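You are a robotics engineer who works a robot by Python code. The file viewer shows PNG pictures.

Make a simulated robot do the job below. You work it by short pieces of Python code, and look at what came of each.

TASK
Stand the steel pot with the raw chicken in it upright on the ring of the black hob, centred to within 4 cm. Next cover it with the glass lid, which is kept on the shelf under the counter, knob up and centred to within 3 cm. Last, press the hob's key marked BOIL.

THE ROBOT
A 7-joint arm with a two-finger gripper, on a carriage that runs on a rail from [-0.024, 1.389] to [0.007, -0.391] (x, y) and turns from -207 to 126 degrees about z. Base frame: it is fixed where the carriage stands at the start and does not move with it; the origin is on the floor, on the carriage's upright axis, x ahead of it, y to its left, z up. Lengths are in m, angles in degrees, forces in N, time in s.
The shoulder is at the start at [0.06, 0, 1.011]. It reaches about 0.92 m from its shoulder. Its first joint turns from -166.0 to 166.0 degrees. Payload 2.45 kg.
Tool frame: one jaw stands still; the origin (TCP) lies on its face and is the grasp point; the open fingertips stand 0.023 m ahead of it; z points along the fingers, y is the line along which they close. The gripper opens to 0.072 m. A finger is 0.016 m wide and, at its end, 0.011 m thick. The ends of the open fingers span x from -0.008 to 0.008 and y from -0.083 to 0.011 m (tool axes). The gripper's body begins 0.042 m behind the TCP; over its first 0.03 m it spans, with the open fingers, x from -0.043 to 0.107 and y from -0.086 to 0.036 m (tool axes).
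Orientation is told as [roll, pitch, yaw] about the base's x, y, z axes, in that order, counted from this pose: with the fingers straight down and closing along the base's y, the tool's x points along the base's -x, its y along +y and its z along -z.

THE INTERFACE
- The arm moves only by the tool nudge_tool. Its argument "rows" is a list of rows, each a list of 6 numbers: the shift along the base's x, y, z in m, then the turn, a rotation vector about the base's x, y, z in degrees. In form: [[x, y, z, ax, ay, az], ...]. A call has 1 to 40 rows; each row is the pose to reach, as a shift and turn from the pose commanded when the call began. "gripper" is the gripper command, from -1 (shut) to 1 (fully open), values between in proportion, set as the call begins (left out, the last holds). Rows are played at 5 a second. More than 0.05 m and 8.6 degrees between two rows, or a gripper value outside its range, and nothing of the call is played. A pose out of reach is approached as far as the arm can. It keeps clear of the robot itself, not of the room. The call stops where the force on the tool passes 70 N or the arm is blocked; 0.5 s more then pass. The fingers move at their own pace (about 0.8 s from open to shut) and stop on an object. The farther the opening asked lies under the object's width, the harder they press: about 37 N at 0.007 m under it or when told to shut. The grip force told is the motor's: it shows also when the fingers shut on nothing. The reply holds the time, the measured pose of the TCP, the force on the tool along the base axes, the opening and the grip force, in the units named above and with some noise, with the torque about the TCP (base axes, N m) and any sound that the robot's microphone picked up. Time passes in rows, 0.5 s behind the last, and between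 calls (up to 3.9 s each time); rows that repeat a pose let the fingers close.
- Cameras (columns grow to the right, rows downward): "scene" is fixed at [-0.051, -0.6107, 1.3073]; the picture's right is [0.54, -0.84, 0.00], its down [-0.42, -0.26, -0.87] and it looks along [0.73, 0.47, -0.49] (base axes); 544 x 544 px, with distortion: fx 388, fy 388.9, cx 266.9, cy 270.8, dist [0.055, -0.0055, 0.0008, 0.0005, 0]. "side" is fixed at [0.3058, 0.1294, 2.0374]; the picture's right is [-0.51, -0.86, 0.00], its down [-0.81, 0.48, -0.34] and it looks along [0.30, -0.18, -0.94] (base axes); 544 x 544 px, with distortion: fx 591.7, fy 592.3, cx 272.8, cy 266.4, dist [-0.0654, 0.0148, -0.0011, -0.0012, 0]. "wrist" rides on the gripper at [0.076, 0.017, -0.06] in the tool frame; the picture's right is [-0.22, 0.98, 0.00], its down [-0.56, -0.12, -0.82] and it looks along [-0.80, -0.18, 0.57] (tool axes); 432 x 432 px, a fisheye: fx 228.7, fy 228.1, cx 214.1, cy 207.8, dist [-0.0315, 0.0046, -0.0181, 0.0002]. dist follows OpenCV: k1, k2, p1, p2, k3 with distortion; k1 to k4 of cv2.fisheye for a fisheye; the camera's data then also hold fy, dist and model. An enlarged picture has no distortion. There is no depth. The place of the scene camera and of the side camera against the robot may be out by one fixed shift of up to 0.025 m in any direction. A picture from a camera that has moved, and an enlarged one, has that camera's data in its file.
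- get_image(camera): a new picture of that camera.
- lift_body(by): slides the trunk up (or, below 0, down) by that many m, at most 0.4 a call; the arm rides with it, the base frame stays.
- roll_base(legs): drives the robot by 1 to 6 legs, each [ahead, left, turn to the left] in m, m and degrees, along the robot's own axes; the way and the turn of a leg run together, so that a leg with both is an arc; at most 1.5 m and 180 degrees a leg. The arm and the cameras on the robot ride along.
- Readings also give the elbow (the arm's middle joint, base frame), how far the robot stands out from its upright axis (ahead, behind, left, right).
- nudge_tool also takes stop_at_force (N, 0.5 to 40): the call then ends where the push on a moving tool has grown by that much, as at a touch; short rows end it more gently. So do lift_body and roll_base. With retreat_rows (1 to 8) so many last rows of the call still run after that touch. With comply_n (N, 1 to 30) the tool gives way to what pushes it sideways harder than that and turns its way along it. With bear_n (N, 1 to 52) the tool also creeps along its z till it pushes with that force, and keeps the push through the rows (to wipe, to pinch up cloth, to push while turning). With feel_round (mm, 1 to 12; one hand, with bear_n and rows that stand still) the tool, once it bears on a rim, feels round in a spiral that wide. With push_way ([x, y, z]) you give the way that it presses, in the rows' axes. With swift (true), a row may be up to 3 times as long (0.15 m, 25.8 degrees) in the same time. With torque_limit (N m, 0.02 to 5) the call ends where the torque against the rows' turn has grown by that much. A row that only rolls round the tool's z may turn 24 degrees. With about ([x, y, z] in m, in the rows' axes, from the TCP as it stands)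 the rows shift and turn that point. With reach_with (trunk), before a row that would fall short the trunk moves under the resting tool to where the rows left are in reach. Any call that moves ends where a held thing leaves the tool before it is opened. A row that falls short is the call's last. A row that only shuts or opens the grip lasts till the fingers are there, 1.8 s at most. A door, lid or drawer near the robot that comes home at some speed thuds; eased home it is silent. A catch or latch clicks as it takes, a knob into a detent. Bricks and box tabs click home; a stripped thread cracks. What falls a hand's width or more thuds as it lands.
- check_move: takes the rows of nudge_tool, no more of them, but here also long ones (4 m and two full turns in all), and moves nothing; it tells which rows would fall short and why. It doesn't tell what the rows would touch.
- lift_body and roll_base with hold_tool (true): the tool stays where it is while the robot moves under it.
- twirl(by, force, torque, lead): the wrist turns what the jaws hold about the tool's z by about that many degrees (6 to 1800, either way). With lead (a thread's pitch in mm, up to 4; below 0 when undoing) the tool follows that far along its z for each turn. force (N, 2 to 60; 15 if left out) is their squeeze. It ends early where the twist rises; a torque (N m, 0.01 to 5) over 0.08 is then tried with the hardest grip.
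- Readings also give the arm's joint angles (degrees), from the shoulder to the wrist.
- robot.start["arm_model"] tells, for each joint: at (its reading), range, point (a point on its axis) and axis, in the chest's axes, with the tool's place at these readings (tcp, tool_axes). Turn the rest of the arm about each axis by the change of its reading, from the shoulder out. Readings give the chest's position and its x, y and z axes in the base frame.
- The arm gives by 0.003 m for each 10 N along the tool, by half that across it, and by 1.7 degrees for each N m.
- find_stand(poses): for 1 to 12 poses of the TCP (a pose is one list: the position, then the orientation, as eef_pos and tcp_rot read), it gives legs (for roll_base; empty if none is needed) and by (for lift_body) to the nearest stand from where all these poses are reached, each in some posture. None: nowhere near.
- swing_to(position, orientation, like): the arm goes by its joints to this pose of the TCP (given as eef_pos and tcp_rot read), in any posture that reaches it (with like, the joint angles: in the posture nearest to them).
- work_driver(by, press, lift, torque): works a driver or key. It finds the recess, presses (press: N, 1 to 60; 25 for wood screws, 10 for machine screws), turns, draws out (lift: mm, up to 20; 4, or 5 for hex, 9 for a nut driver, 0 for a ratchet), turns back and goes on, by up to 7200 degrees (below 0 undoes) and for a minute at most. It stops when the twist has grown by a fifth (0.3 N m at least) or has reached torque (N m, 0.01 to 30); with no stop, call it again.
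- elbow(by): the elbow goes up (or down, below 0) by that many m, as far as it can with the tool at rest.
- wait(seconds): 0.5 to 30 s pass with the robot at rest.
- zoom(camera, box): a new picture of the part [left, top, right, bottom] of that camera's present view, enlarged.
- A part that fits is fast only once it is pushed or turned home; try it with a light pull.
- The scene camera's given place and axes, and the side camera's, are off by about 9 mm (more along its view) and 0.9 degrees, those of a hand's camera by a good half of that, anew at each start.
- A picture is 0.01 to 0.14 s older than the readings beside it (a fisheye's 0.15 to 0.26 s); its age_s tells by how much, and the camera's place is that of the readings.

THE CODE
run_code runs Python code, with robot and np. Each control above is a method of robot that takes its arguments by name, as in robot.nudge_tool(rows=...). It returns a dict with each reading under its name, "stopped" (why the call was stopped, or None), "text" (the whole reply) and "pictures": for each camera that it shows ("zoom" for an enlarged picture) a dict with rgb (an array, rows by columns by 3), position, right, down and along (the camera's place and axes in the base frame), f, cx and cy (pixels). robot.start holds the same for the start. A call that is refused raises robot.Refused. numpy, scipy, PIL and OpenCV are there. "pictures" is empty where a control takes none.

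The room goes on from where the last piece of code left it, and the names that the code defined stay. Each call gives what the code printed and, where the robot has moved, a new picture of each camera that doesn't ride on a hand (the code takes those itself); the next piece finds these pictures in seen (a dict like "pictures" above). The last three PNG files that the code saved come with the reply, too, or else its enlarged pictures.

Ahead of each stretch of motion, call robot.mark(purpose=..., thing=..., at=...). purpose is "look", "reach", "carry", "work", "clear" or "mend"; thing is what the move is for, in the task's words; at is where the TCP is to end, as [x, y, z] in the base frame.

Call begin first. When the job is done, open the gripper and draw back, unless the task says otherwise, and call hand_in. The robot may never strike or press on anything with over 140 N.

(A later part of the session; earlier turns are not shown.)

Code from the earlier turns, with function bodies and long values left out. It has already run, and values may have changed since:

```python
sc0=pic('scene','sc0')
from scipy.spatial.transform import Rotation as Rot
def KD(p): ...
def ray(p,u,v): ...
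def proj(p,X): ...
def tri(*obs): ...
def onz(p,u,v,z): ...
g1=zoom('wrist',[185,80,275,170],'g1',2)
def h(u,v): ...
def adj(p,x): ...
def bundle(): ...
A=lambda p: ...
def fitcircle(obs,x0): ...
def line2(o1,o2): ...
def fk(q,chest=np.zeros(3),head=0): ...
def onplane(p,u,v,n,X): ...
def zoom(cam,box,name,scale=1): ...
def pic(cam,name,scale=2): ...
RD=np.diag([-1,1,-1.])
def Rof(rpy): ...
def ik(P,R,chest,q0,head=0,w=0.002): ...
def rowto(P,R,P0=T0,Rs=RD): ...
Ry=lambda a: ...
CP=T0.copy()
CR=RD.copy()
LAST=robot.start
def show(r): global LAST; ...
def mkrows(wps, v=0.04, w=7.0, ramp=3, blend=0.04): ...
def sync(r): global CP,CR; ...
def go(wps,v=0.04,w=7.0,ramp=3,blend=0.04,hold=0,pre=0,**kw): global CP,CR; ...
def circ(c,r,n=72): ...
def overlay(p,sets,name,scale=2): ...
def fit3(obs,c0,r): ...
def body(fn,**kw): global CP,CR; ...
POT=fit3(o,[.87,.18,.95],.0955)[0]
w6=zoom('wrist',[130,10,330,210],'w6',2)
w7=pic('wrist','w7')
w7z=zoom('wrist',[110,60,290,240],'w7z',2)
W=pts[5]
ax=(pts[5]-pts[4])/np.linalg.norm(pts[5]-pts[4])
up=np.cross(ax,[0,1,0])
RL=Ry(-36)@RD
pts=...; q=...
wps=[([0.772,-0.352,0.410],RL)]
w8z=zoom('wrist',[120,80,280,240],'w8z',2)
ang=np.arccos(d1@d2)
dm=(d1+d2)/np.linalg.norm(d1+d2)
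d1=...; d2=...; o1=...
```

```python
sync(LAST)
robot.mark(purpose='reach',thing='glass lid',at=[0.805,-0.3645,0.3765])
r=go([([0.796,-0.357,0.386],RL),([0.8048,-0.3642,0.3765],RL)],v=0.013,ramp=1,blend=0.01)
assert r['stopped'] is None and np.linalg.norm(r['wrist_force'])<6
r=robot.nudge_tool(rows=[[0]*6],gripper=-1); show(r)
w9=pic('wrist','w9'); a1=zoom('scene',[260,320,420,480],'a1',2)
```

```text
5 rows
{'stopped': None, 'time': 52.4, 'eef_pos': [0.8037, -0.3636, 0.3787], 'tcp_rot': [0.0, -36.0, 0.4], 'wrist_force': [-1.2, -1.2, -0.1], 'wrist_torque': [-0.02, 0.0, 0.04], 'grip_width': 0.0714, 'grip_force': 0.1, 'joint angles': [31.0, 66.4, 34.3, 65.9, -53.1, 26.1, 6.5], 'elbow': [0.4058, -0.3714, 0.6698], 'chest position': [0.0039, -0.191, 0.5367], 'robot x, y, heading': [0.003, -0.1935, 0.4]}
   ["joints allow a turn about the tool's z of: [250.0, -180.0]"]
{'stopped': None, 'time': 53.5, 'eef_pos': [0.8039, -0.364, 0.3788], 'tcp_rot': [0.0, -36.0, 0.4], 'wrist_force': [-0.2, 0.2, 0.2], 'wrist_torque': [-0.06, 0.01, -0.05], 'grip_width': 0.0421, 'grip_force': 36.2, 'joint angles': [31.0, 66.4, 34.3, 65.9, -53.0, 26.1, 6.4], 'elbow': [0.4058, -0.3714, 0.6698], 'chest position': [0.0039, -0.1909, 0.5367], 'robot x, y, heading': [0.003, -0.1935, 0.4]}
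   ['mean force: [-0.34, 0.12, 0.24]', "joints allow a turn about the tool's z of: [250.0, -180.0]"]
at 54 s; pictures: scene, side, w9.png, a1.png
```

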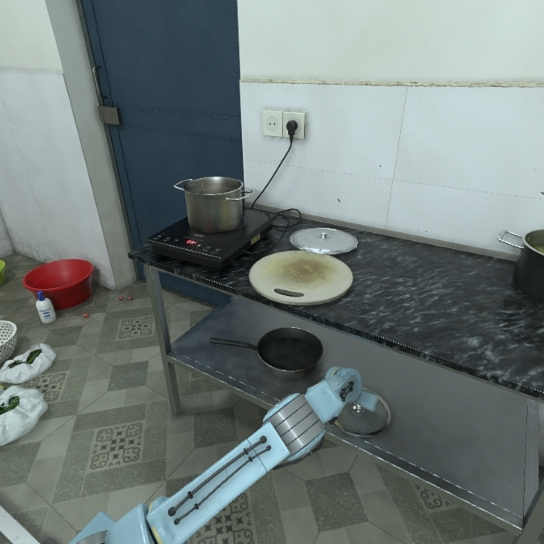

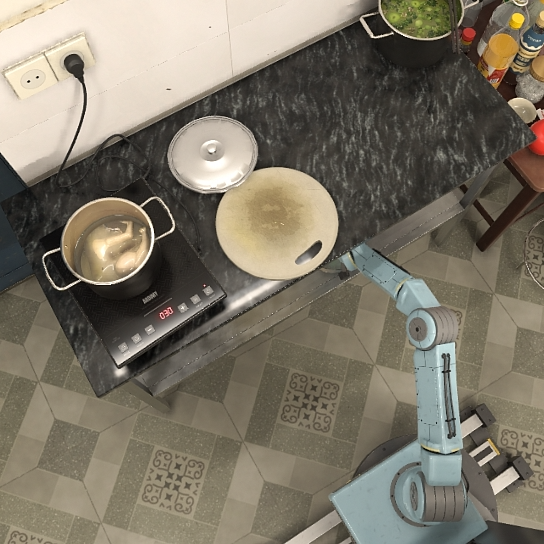

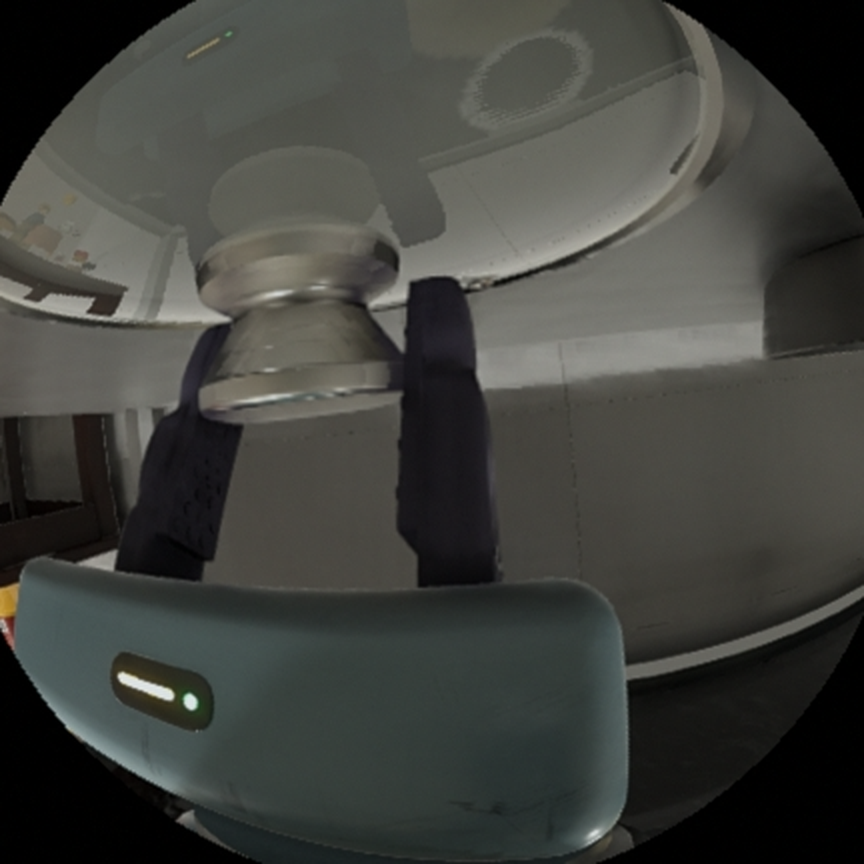

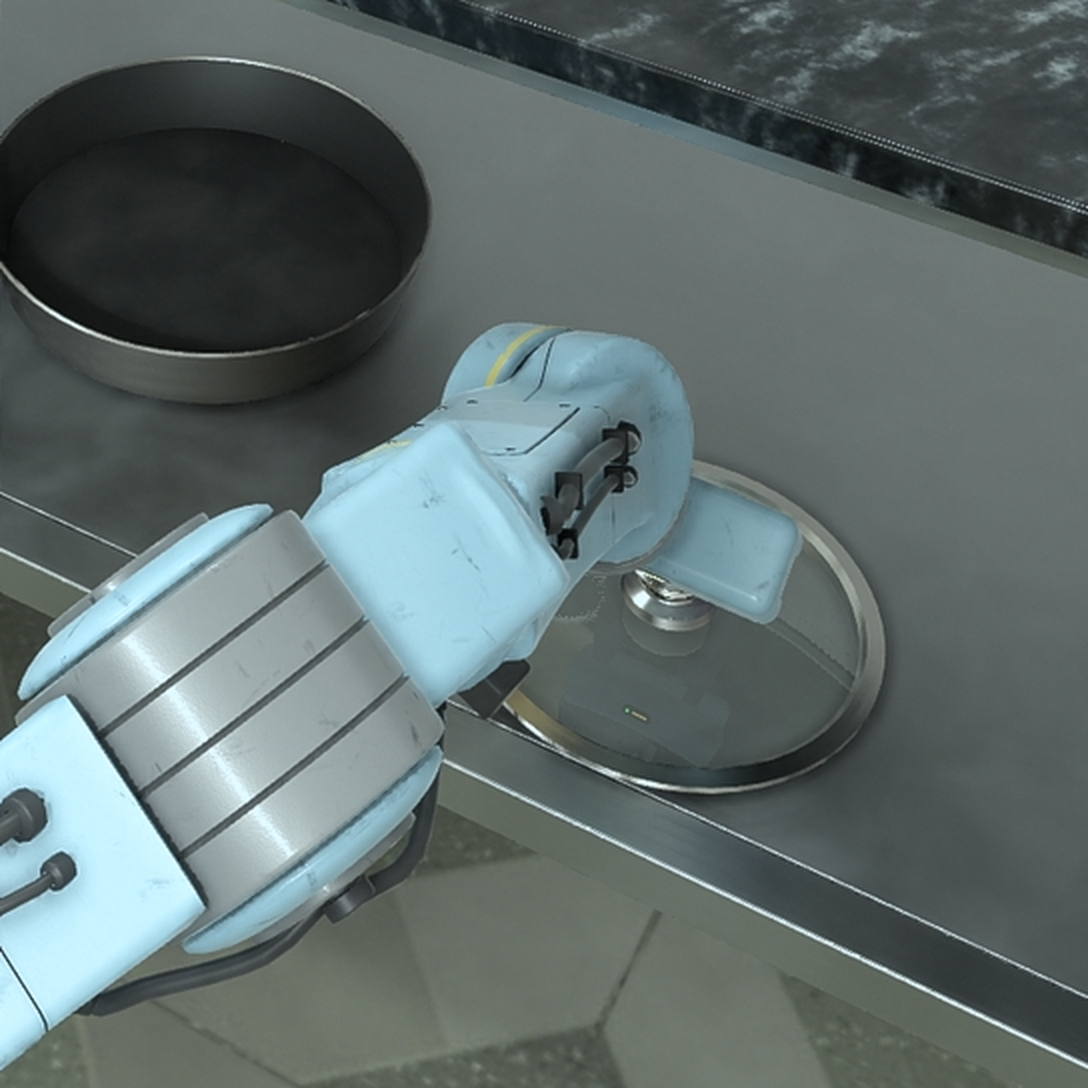

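```python
TG=np.array(LAST['eef_pos'])
robot.mark(purpose='carry',thing='glass lid',at=[0.863,0.207,0.987])
wps=[(CP+[-0.004,0,0.028],RL),([0.70,-0.358,0.425],RL),([0.515,-0.345,0.475],RL)]
c=robot.check_move(rows=mkrows(wps,v=0.025,ramp=4,blend=0.02).tolist())['text']; print(c)
assert c.startswith('every')
r=go(wps,v=0.025,ramp=4,blend=0.02)
w10=pic('wrist','w10'); a1=zoom('scene',[220,360,400,540],'a1',2); a2=zoom('side',[320,240,460,380],'a2',2)
```

```text
every row is in reach
17 rows
{'stopped': None, 'time': 57.4, 'eef_pos': [0.515, -0.345, 0.4765], 'tcp_rot': [0.1, -36.1, 0.3], 'wrist_force': [0.0, -0.3, -3.2], 'wrist_torque': [0.1, -0.03, 0.02], 'grip_width': 0.0421, 'grip_force': 36.1, 'joint angles': [37.7, 24.0, 16.6, 129.7, -50.0, -11.2, 32.7], 'elbow': [0.2275, -0.3077, 0.8941], 'chest position': [0.004, -0.191, 0.5369], 'robot x, y, heading': [0.003, -0.1935, 0.4]}
   ["joints allow a turn about the tool's z of: [270.0, -340.0]"]
at 57 s; pictures: scene, side, w10.png, a1.png, a2.png
```

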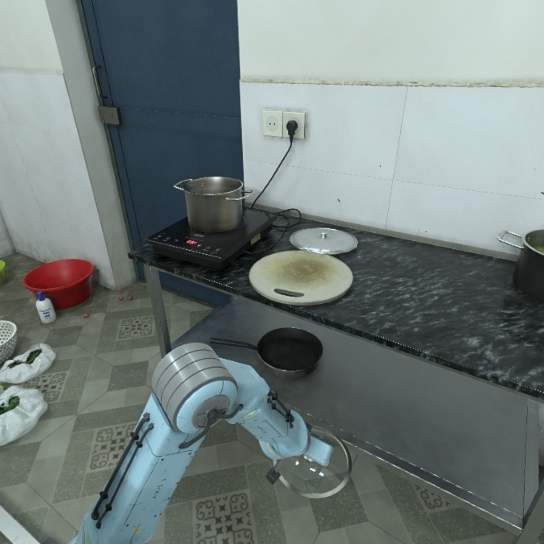

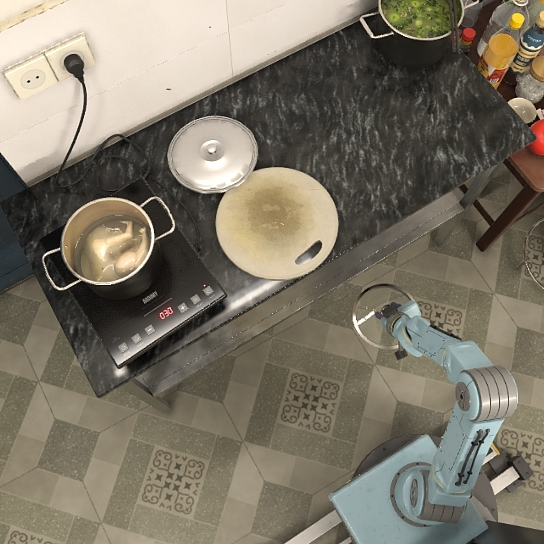

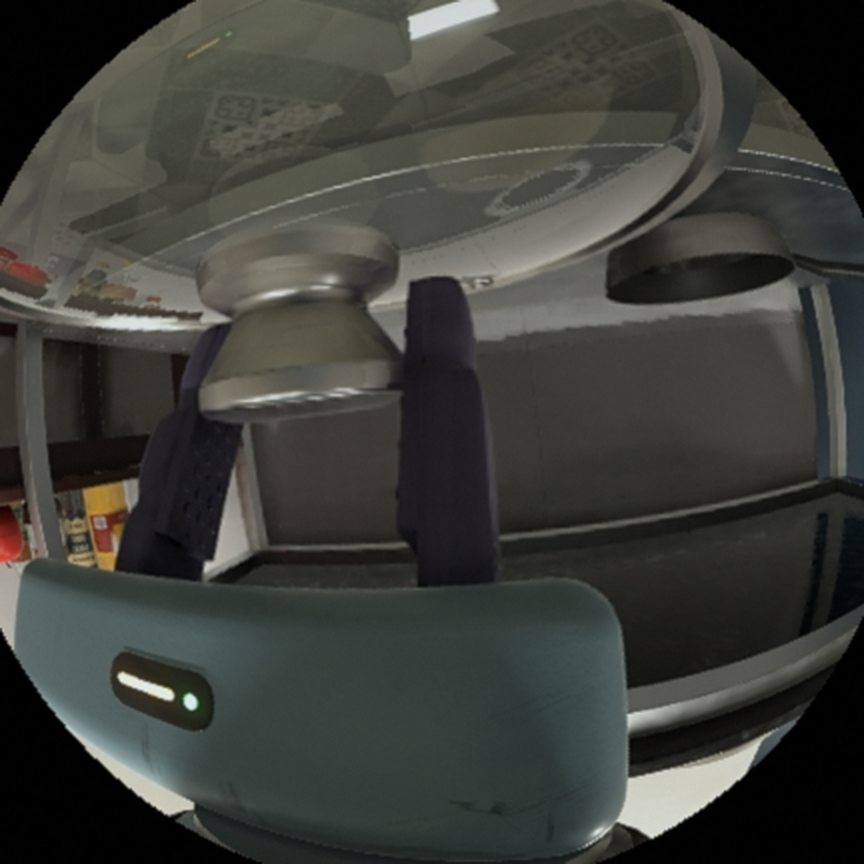

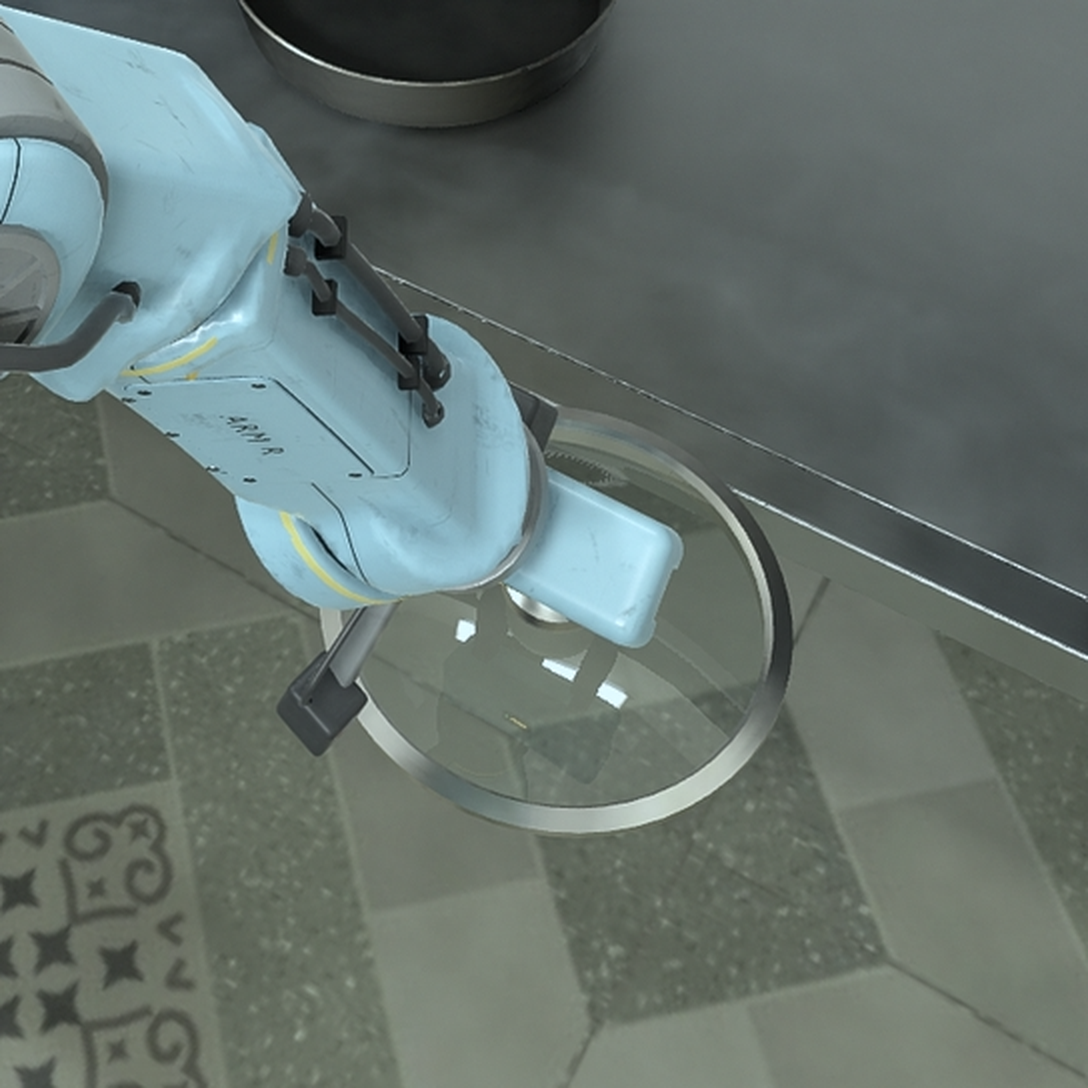

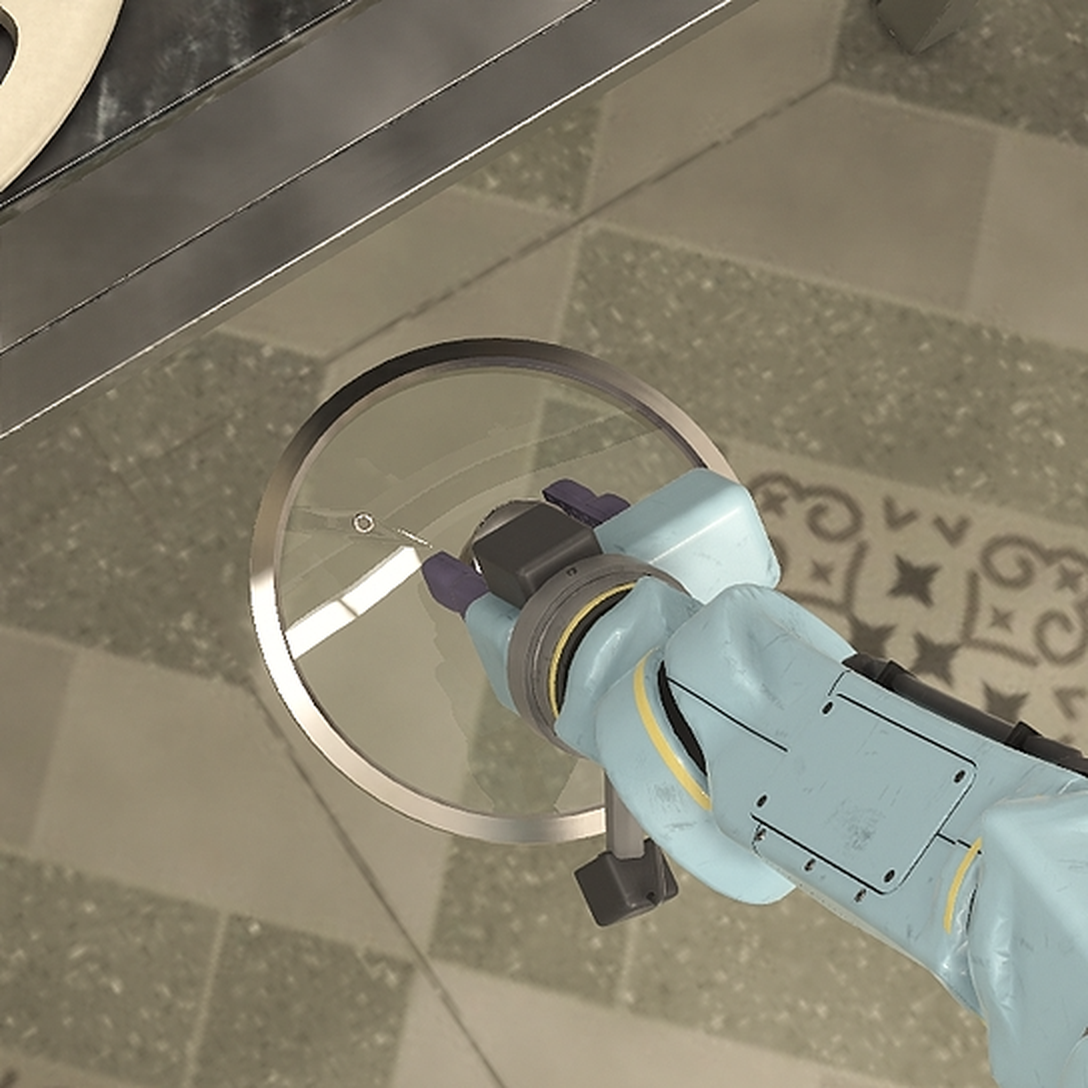

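```python
o=[(a2,*h(*q)) for q in [(248,580),(505,337),(530,844),(330,393),(680,403),(330,765)]]+[(a1,*h(*q)) for q in [(792,640),(580,834),(322,630),(580,408),(720,476),(410,772),(740,768)]]
L=fit3(o,[.52,-.366,.435],.0965); print(L,L[0]-LAST['eef_pos'])
assert L[0][0]+.097<0.63
robot.mark(purpose='carry',thing='glass lid',at=[0.863,0.206,0.987])
r=body(robot.lift_body,by=0.4); assert r['stopped'] is None and r['grip_width']>0.04
r=body(robot.lift_body,by=0.16); assert r['stopped'] is None and r['grip_width']>0.04
r=body(robot.roll_base,legs=[[-0.004,0.385,0]]); assert r['stopped'] is None and r['grip_width']>0.04
sync(r)
wps=[([0.83,0.20,1.035],RL),([0.863,0.206,1.015],RL)]
c=robot.check_move(rows=mkrows(wps,v=0.03,ramp=4,blend=0.03).tolist())['text']; print(c); assert c.startswith('every')
r=go(wps,v=0.03,ramp=4,blend=0.03)
w11=pic('wrist','w11'); a1=zoom('scene',[145,120,275,250],'a1',2); a2=zoom('side',[20,150,190,320],'a2',2)
```

```text
(array([ 0.517 , -0.3656,  0.4396]), array([ 0.9548, -0.5375]), array([-0.0004, -0.0006, -0.0005,  0.0001,  0.0005,  0.0005, -0.0013,  0.0008, -0.001 , -0.0003,  0.0005, -0.0003, -0.0007])) [ 0.002  -0.0206 -0.0369]
{'stopped': None, 'time': 62.7, 'eef_pos': [0.5149, -0.3445, 0.8764], 'tcp_rot': [0.1, -36.1, 0.3], 'wrist_force': [0.0, -0.2, -3.4], 'wrist_torque': [0.04, 0.04, 0.0], 'grip_width': 0.0421, 'grip_force': 35.7, 'joint angles': [37.2, 24.1, 16.0, 129.7, -49.4, -11.5, 32.3], 'elbow': [0.2299, -0.3051, 1.2944], 'chest position': [0.0046, -0.192, 0.9386], 'robot x, y, heading': [0.003, -0.1935, 0.4]}
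{'stopped': None, 'time': 65.2, 'eef_pos': [0.5146, -0.3452, 1.0364], 'tcp_rot': [0.1, -36.1, 0.3], 'wrist_force': [-0.3, 0.6, -3.1], 'wrist_torque': [0.08, 0.01, -0.01], 'grip_width': 0.0421, 'grip_force': 36.4, 'joint angles': [37.5, 24.1, 16.4, 129.8, -48.8, -11.4, 31.6], 'elbow': [0.2274, -0.3073, 1.453], 'chest position': [0.0032, -0.192, 1.0981], 'robot x, y, heading': [0.003, -0.1935, 0.4]}
{'stopped': None, 'time': 67.8, 'eef_pos': [0.5085, 0.041, 1.0369], 'tcp_rot': [0.1, -36.0, 0.4], 'wrist_force': [0.5, 0.0, -3.0], 'wrist_torque': [0.06, 0.01, -0.01], 'grip_width': 0.0421, 'grip_force': 35.9, 'joint angles': [37.8, 24.0, 16.7, 129.8, -49.0, -11.3, 31.7], 'elbow': [0.2188, 0.0772, 1.4514], 'chest position': [-0.0024, 0.1899, 1.0985], 'robot x, y, heading': [-0.0038, 0.1886, 0.3]}
every row is in reach
18 rows
{'stopped': None, 'time': 72.0, 'eef_pos': [0.8645, 0.2078, 1.0163], 'tcp_rot': [-0.1, -36.0, 0.1], 'wrist_force': [0.7, -0.2, -3.4], 'wrist_torque': [0.07, 0.02, -0.01], 'grip_width': 0.0421, 'grip_force': 36.7, 'joint angles': [7.7, 66.5, 26.2, 45.3, -47.9, 43.4, 7.4], 'elbow': [0.4443, 0.1563, 1.2286], 'chest position': [-0.0026, 0.1904, 1.0986], 'robot x, y, heading': [-0.0041, 0.1925, 0.2]}
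   ["joints allow a turn about the tool's z of: [210.0, -180.0]"]
at 72 s; pictures: scene, side, w11.png, a1.png, a2.png
```

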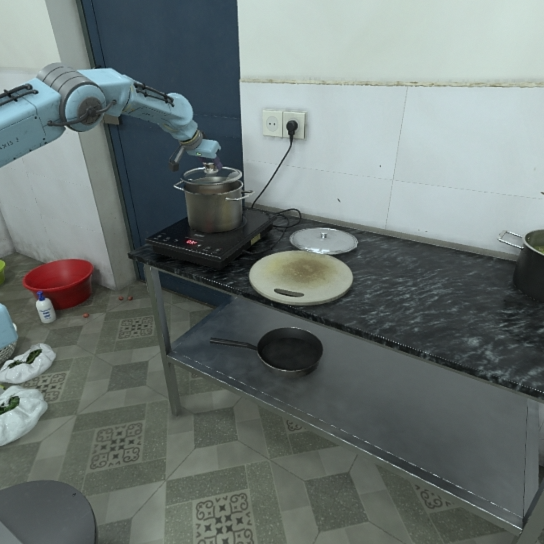

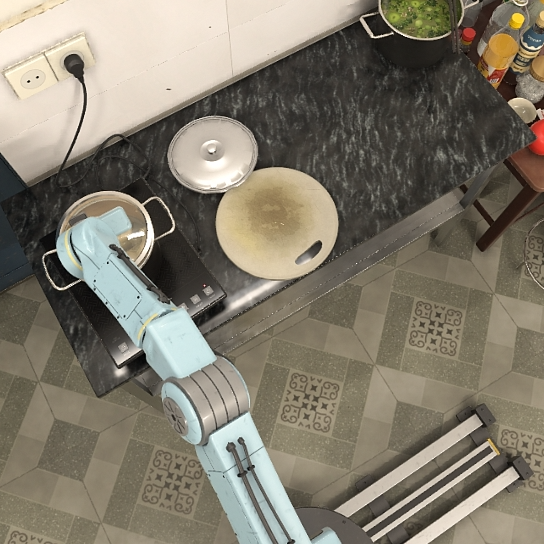

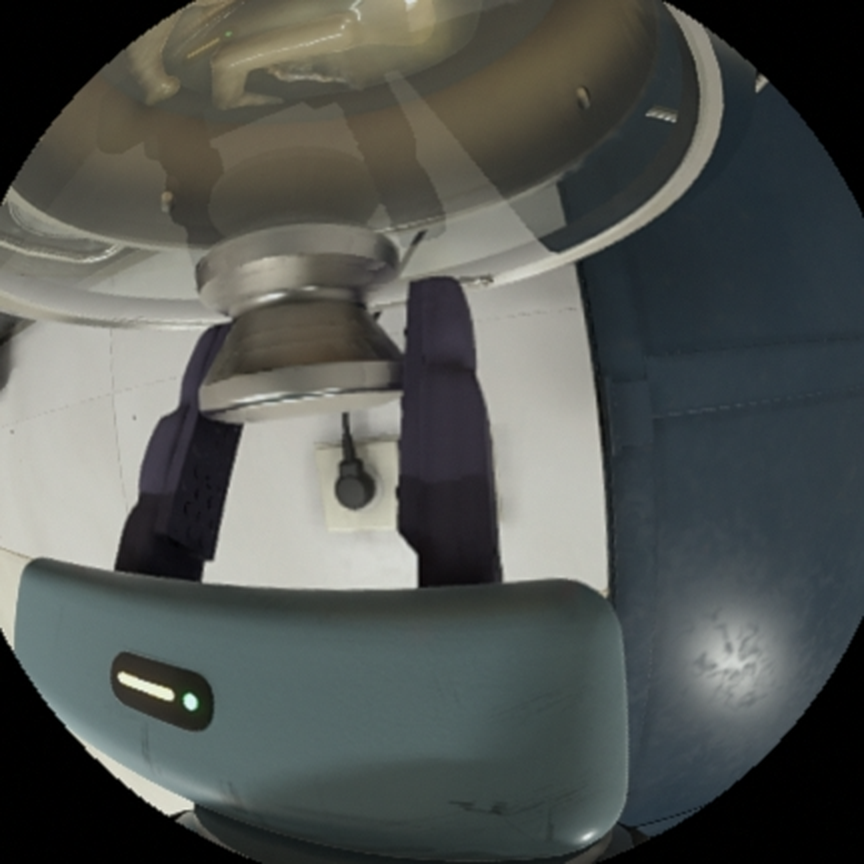

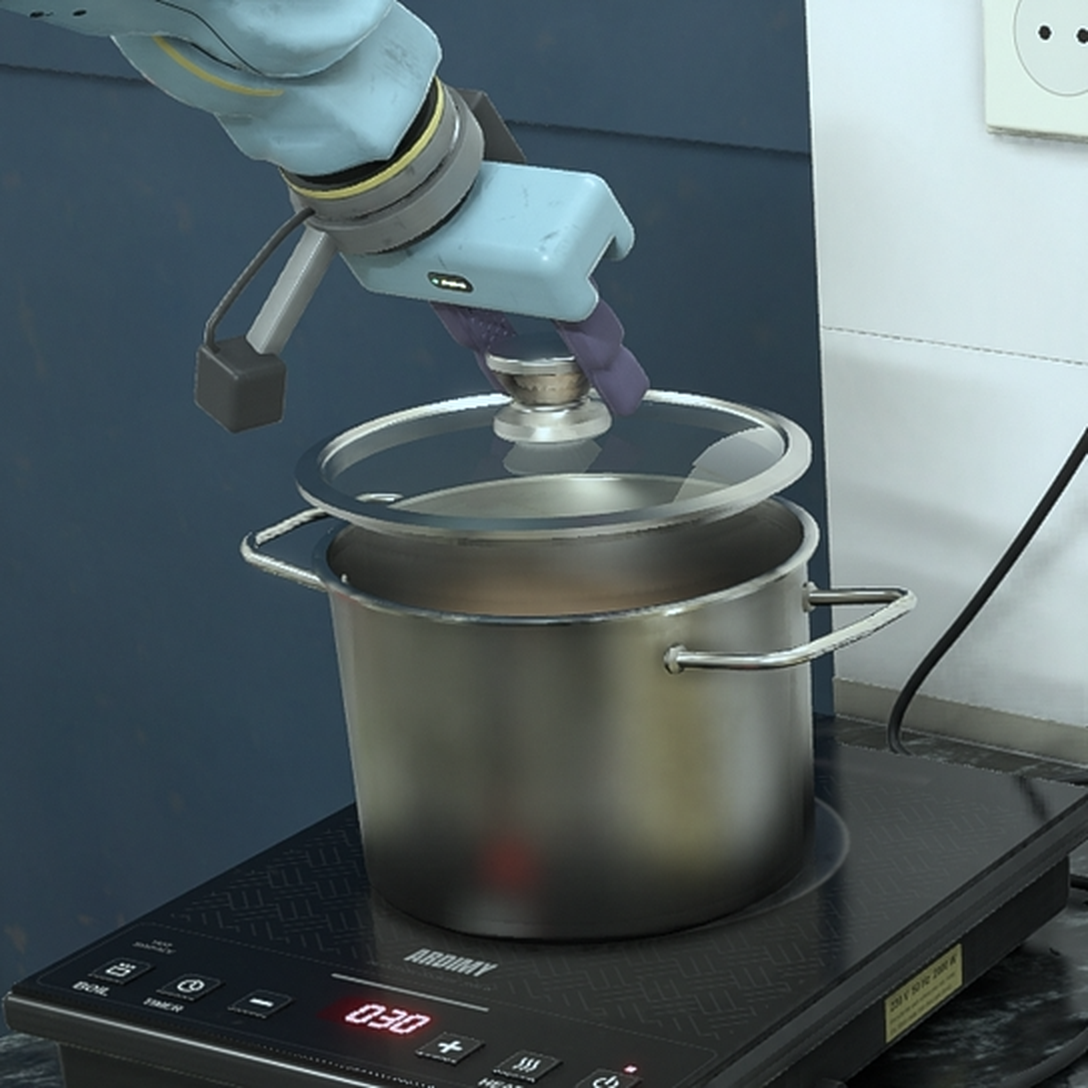

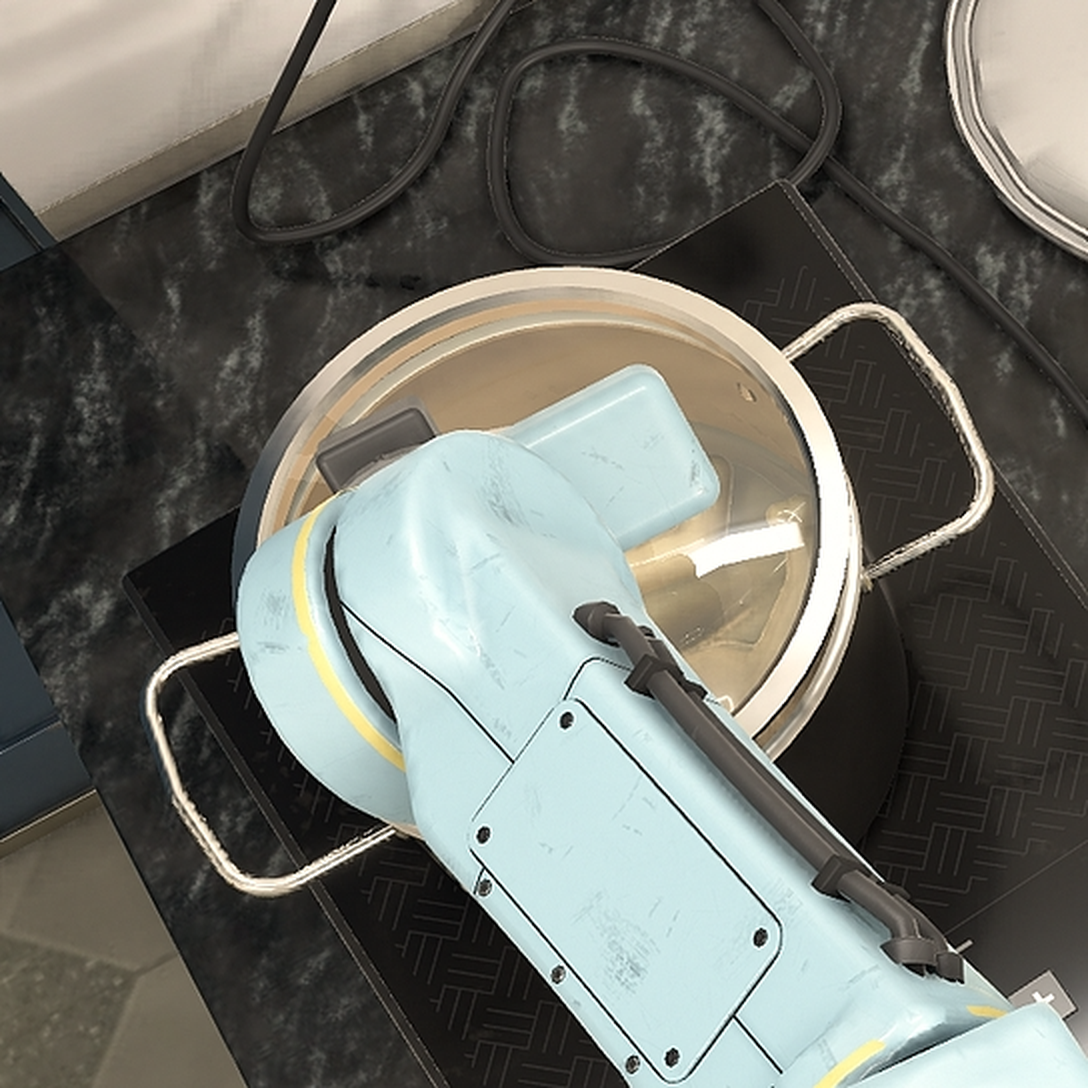

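```python
o=[(a2,*h(*q)) for q in [(231,565),(565,266),(849,520),(330,362),(780,352),(770,722),(440,292),(690,291)]]+[(a1,*h(*q)) for q in [(295,475),(812,450),(520,537),(680,392),(420,405),(700,521),(380,527)]]
L=fit3(o,[.87,.18,.975],.0965); print(L,L[0]-LAST['eef_pos'],L[0]-POT)
o=[(a2,*h(*q)) for q in [(863,560),(780,755),(845,660),(405,835)]]+[(a1,*h(*q)) for q in [(819,535),(540,624),(313,562),(700,605),(400,613),(590,473)]]
print(fit3(o,[.87,.18,.945],.0955))
```

```text
(array([0.8633, 0.1843, 0.9765]), array([-0.5218, -0.7495]), array([-0.0015, -0.0002, -0.0013, -0.0013, -0.0008, -0.0011, -0.0008, -0.0006, -0.0014, -0.001 , -0.0018,  0.0014, -0.0006,  0.0018,  0.0006])) [-0.0012 -0.0235 -0.0398] [-0.004  -0.0006  0.0336]
(array([0.8667, 0.1847, 0.9432]), array([-0.1019,  0.1147]), array([-0.0002, -0.0003,  0.0006,  0.0005, -0.0005,  0.0002, -0.0009, -0.0001, -0.0002, -0.    ]))
at 72 s; pictures: none, as the robot has not moved
```

```python
robot.mark(purpose='carry',thing='glass lid',at=[0.867,0.208,0.984])
sync(LAST); RL=CR.copy()
r=go([(CP+[0.003,0.0004,-0.015],CR),(CP+[0.003,0.0004,-0.042],CR)],v=0.005,ramp=1,blend=0.005,stop_at_force=5)
w12=pic('wrist','w12'); a1=zoom('scene',[145,120,275,250],'a1',2); a2=zoom('side',[20,150,190,320],'a2',2)
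```

```text
10 rows
{'stopped': "stopped in row 9: the force on the tool changed by as much as was asked; the commanded pose now lies on the row's line, as far along as the tool got", 'time': 74.4, 'eef_pos': [0.8669, 0.2074, 0.9852], 'tcp_rot': [-0.1, -36.2, 0.2], 'wrist_force': [0.8, 1.3, -2.2], 'wrist_torque': [-0.04, 0.01, -0.02], 'grip_width': 0.0421, 'grip_force': 36.8, 'joint angles': [7.5, 68.8, 25.3, 45.5, -47.6, 40.1, 9.0], 'elbow': [0.4441, 0.1576, 1.2121], 'chest position': [-0.0028, 0.1907, 1.0981], 'robot x, y, heading': [-0.0041, 0.1925, 0.2]}
   ["joints allow a turn about the tool's z of: [210.0, -180.0]", "stopped in row 9: the force on the tool changed by as much as was asked; the commanded pose now lies on the row's line, as far along as the tool got"]
at 74 s; pictures: scene, side, w12.png, a1.png, a2.png
```

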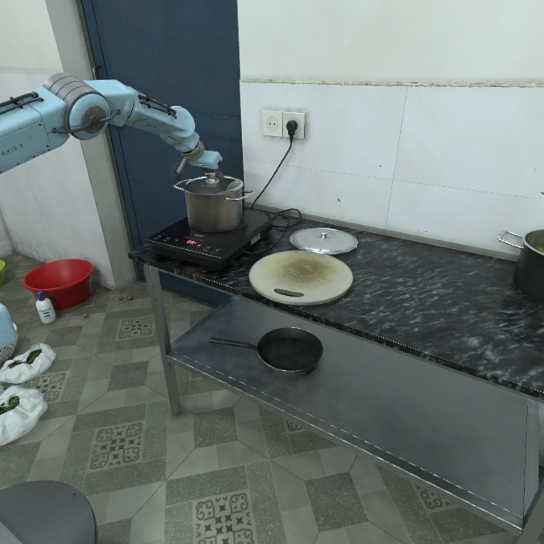

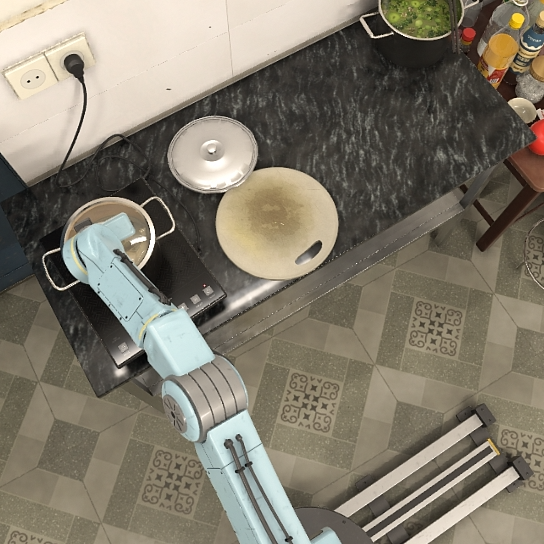

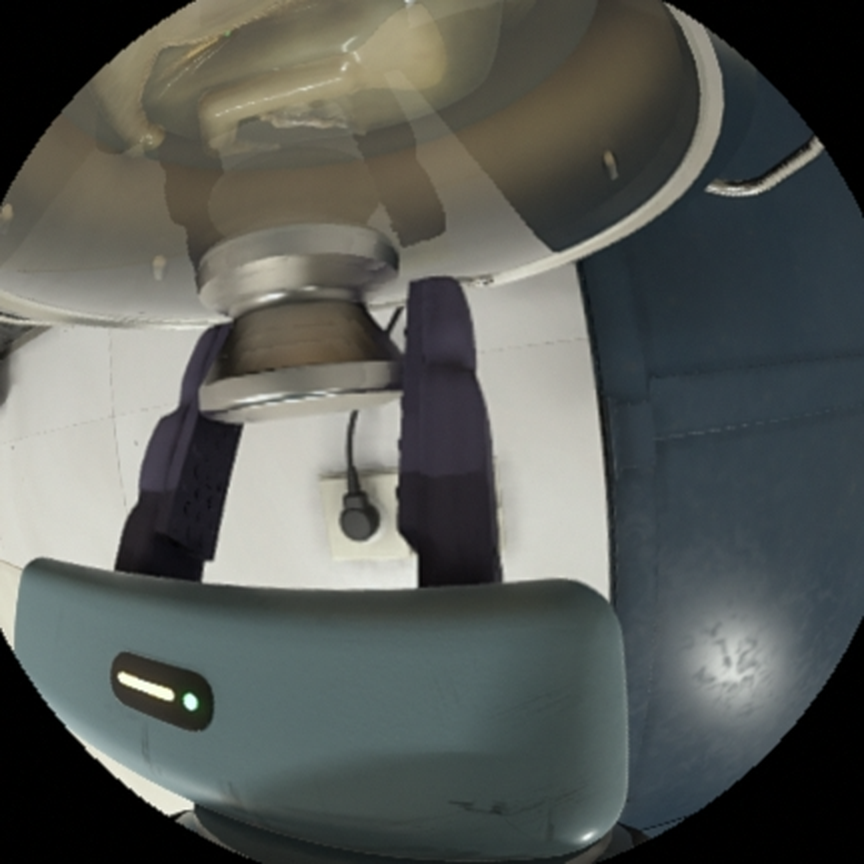

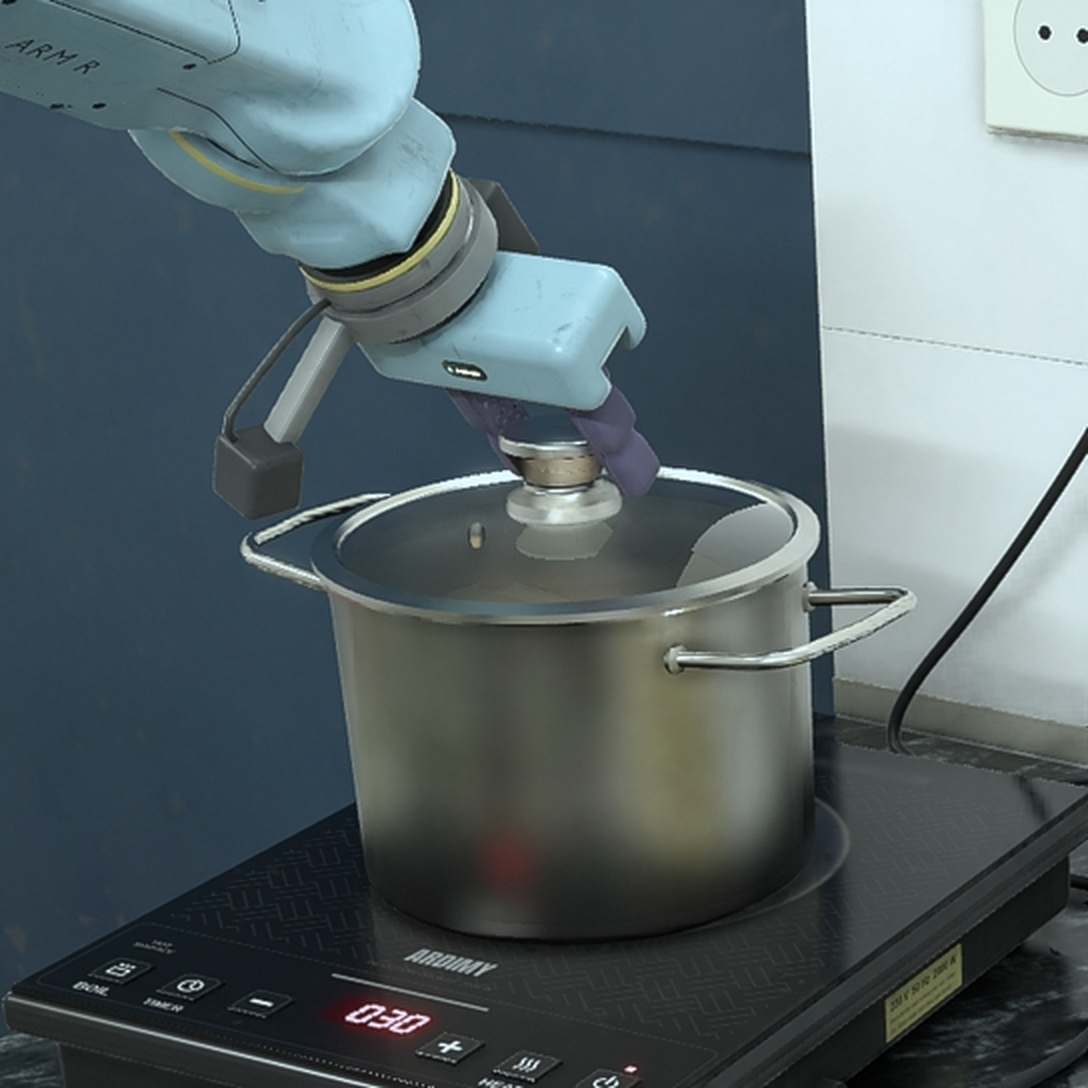

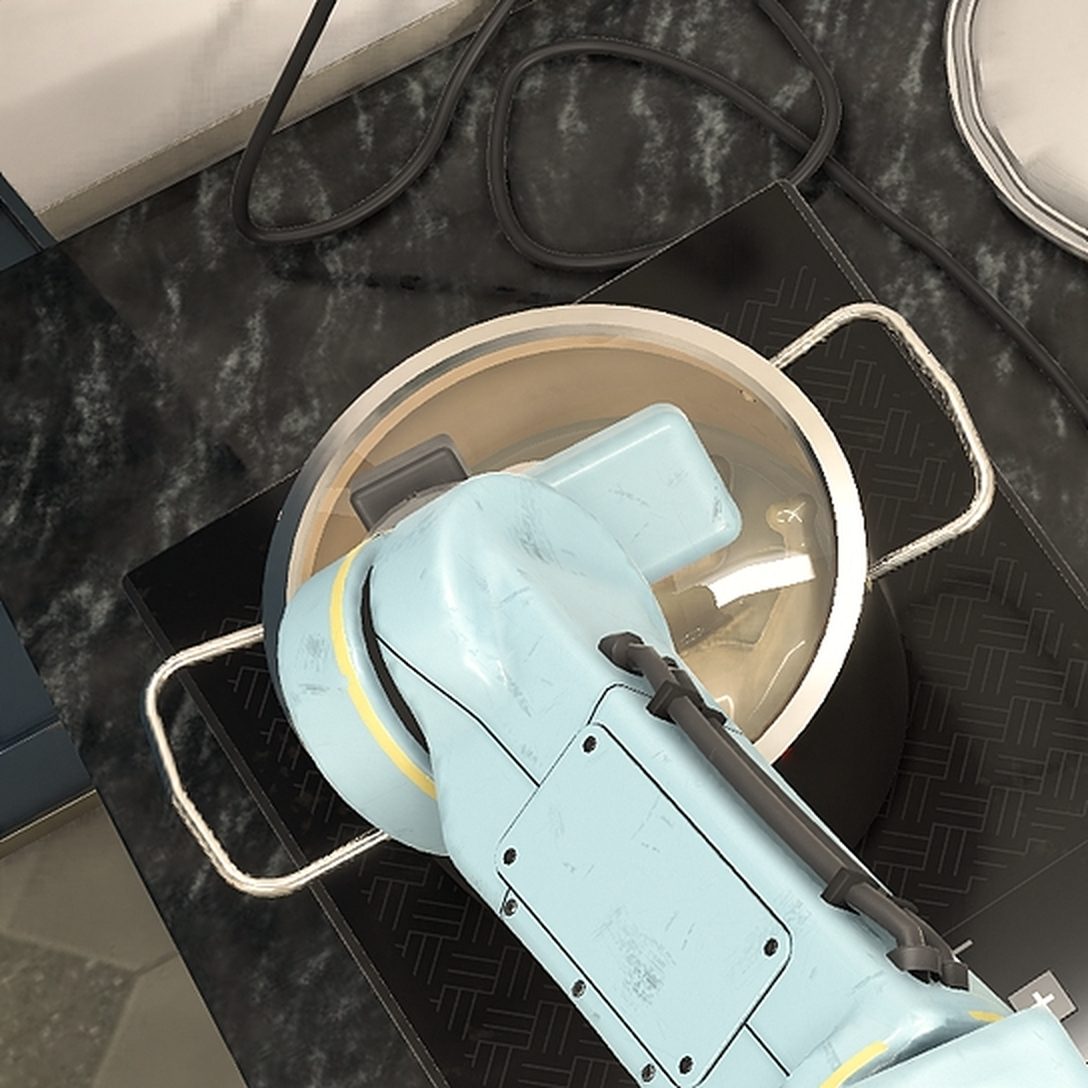

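```python
robot.mark(purpose='clear',thing='glass lid',at=[0.835,0.216,1.025])
r=go([(CP+[-0.002,0.006,0.004],CR),([0.835,0.216,1.025],CR)],v=0.018,ramp=2,blend=0.004,pre=3,gripper=0.8)
assert r['stopped'] is None and r['grip_width']>0.055
BOIL=np.array([0.6923,0.2671,0.8145]); RK=Rot.from_euler('z',4,degrees=True).as_matrix()@Ry(-8)@RD
PK=BOIL-RK@[0.003,0,0.023]; print(PK)
robot.mark(purpose='reach',thing="hob's key marked BOIL",at=list(map(float,PK+[0,0,0.022])))
wps=[([0.705,0.26,1.0],Ry(-20)@RD),(PK+[0,0,0.022],RK)]
c=robot.check_move(rows=mkrows(wps,v=0.03,blend=0.07).tolist())['text']; print(c); assert c.startswith('every')
r=go(wps,v=0.03,blend=0.07,gripper=-1)
w13=pic('wrist','w13'); a1=zoom('scene',[125,190,205,270],'a1',2); a2=zoom('side',[20,170,230,380],'a2',2)
```

```text
8 rows
{'stopped': None, 'time': 76.7, 'eef_pos': [0.8345, 0.2141, 1.0232], 'tcp_rot': [-0.1, -36.2, 0.2], 'wrist_force': [0.9, -0.1, 0.5], 'wrist_torque': [0.0, 0.0, 0.01], 'grip_width': 0.0653, 'grip_force': 0.0, 'joint angles': [8.4, 59.6, 23.4, 58.9, -47.1, 35.9, 15.5], 'elbow': [0.4212, 0.1553, 1.2733], 'chest position': [-0.003, 0.1906, 1.0982], 'robot x, y, heading': [-0.0041, 0.1924, 0.2]}
   ["joints allow a turn about the tool's z of: [220.0, -190.0]"]
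[0.6921 0.2671 0.8377]
every row is in reach
12 rows
{'stopped': None, 'time': 79.6, 'eef_pos': [0.6884, 0.2637, 0.8592], 'tcp_rot': [0.0, -7.7, 4.0], 'wrist_force': [0.5, -0.1, 0.6], 'wrist_torque': [0.01, 0.02, 0.02], 'grip_width': 0.0, 'grip_force': 28.7, 'joint angles': [6.2, 63.0, 22.5, 78.8, -45.4, 43.0, 15.5], 'elbow': [0.4333, 0.1664, 1.2509], 'chest position': [-0.0022, 0.1919, 1.0974], 'robot x, y, heading': [-0.0041, 0.1924, 0.2]}
   ["joints allow a turn about the tool's z of: [240.0, -200.0]"]
at 80 s; pictures: scene, side, w13.png, a1.png, a2.png
```

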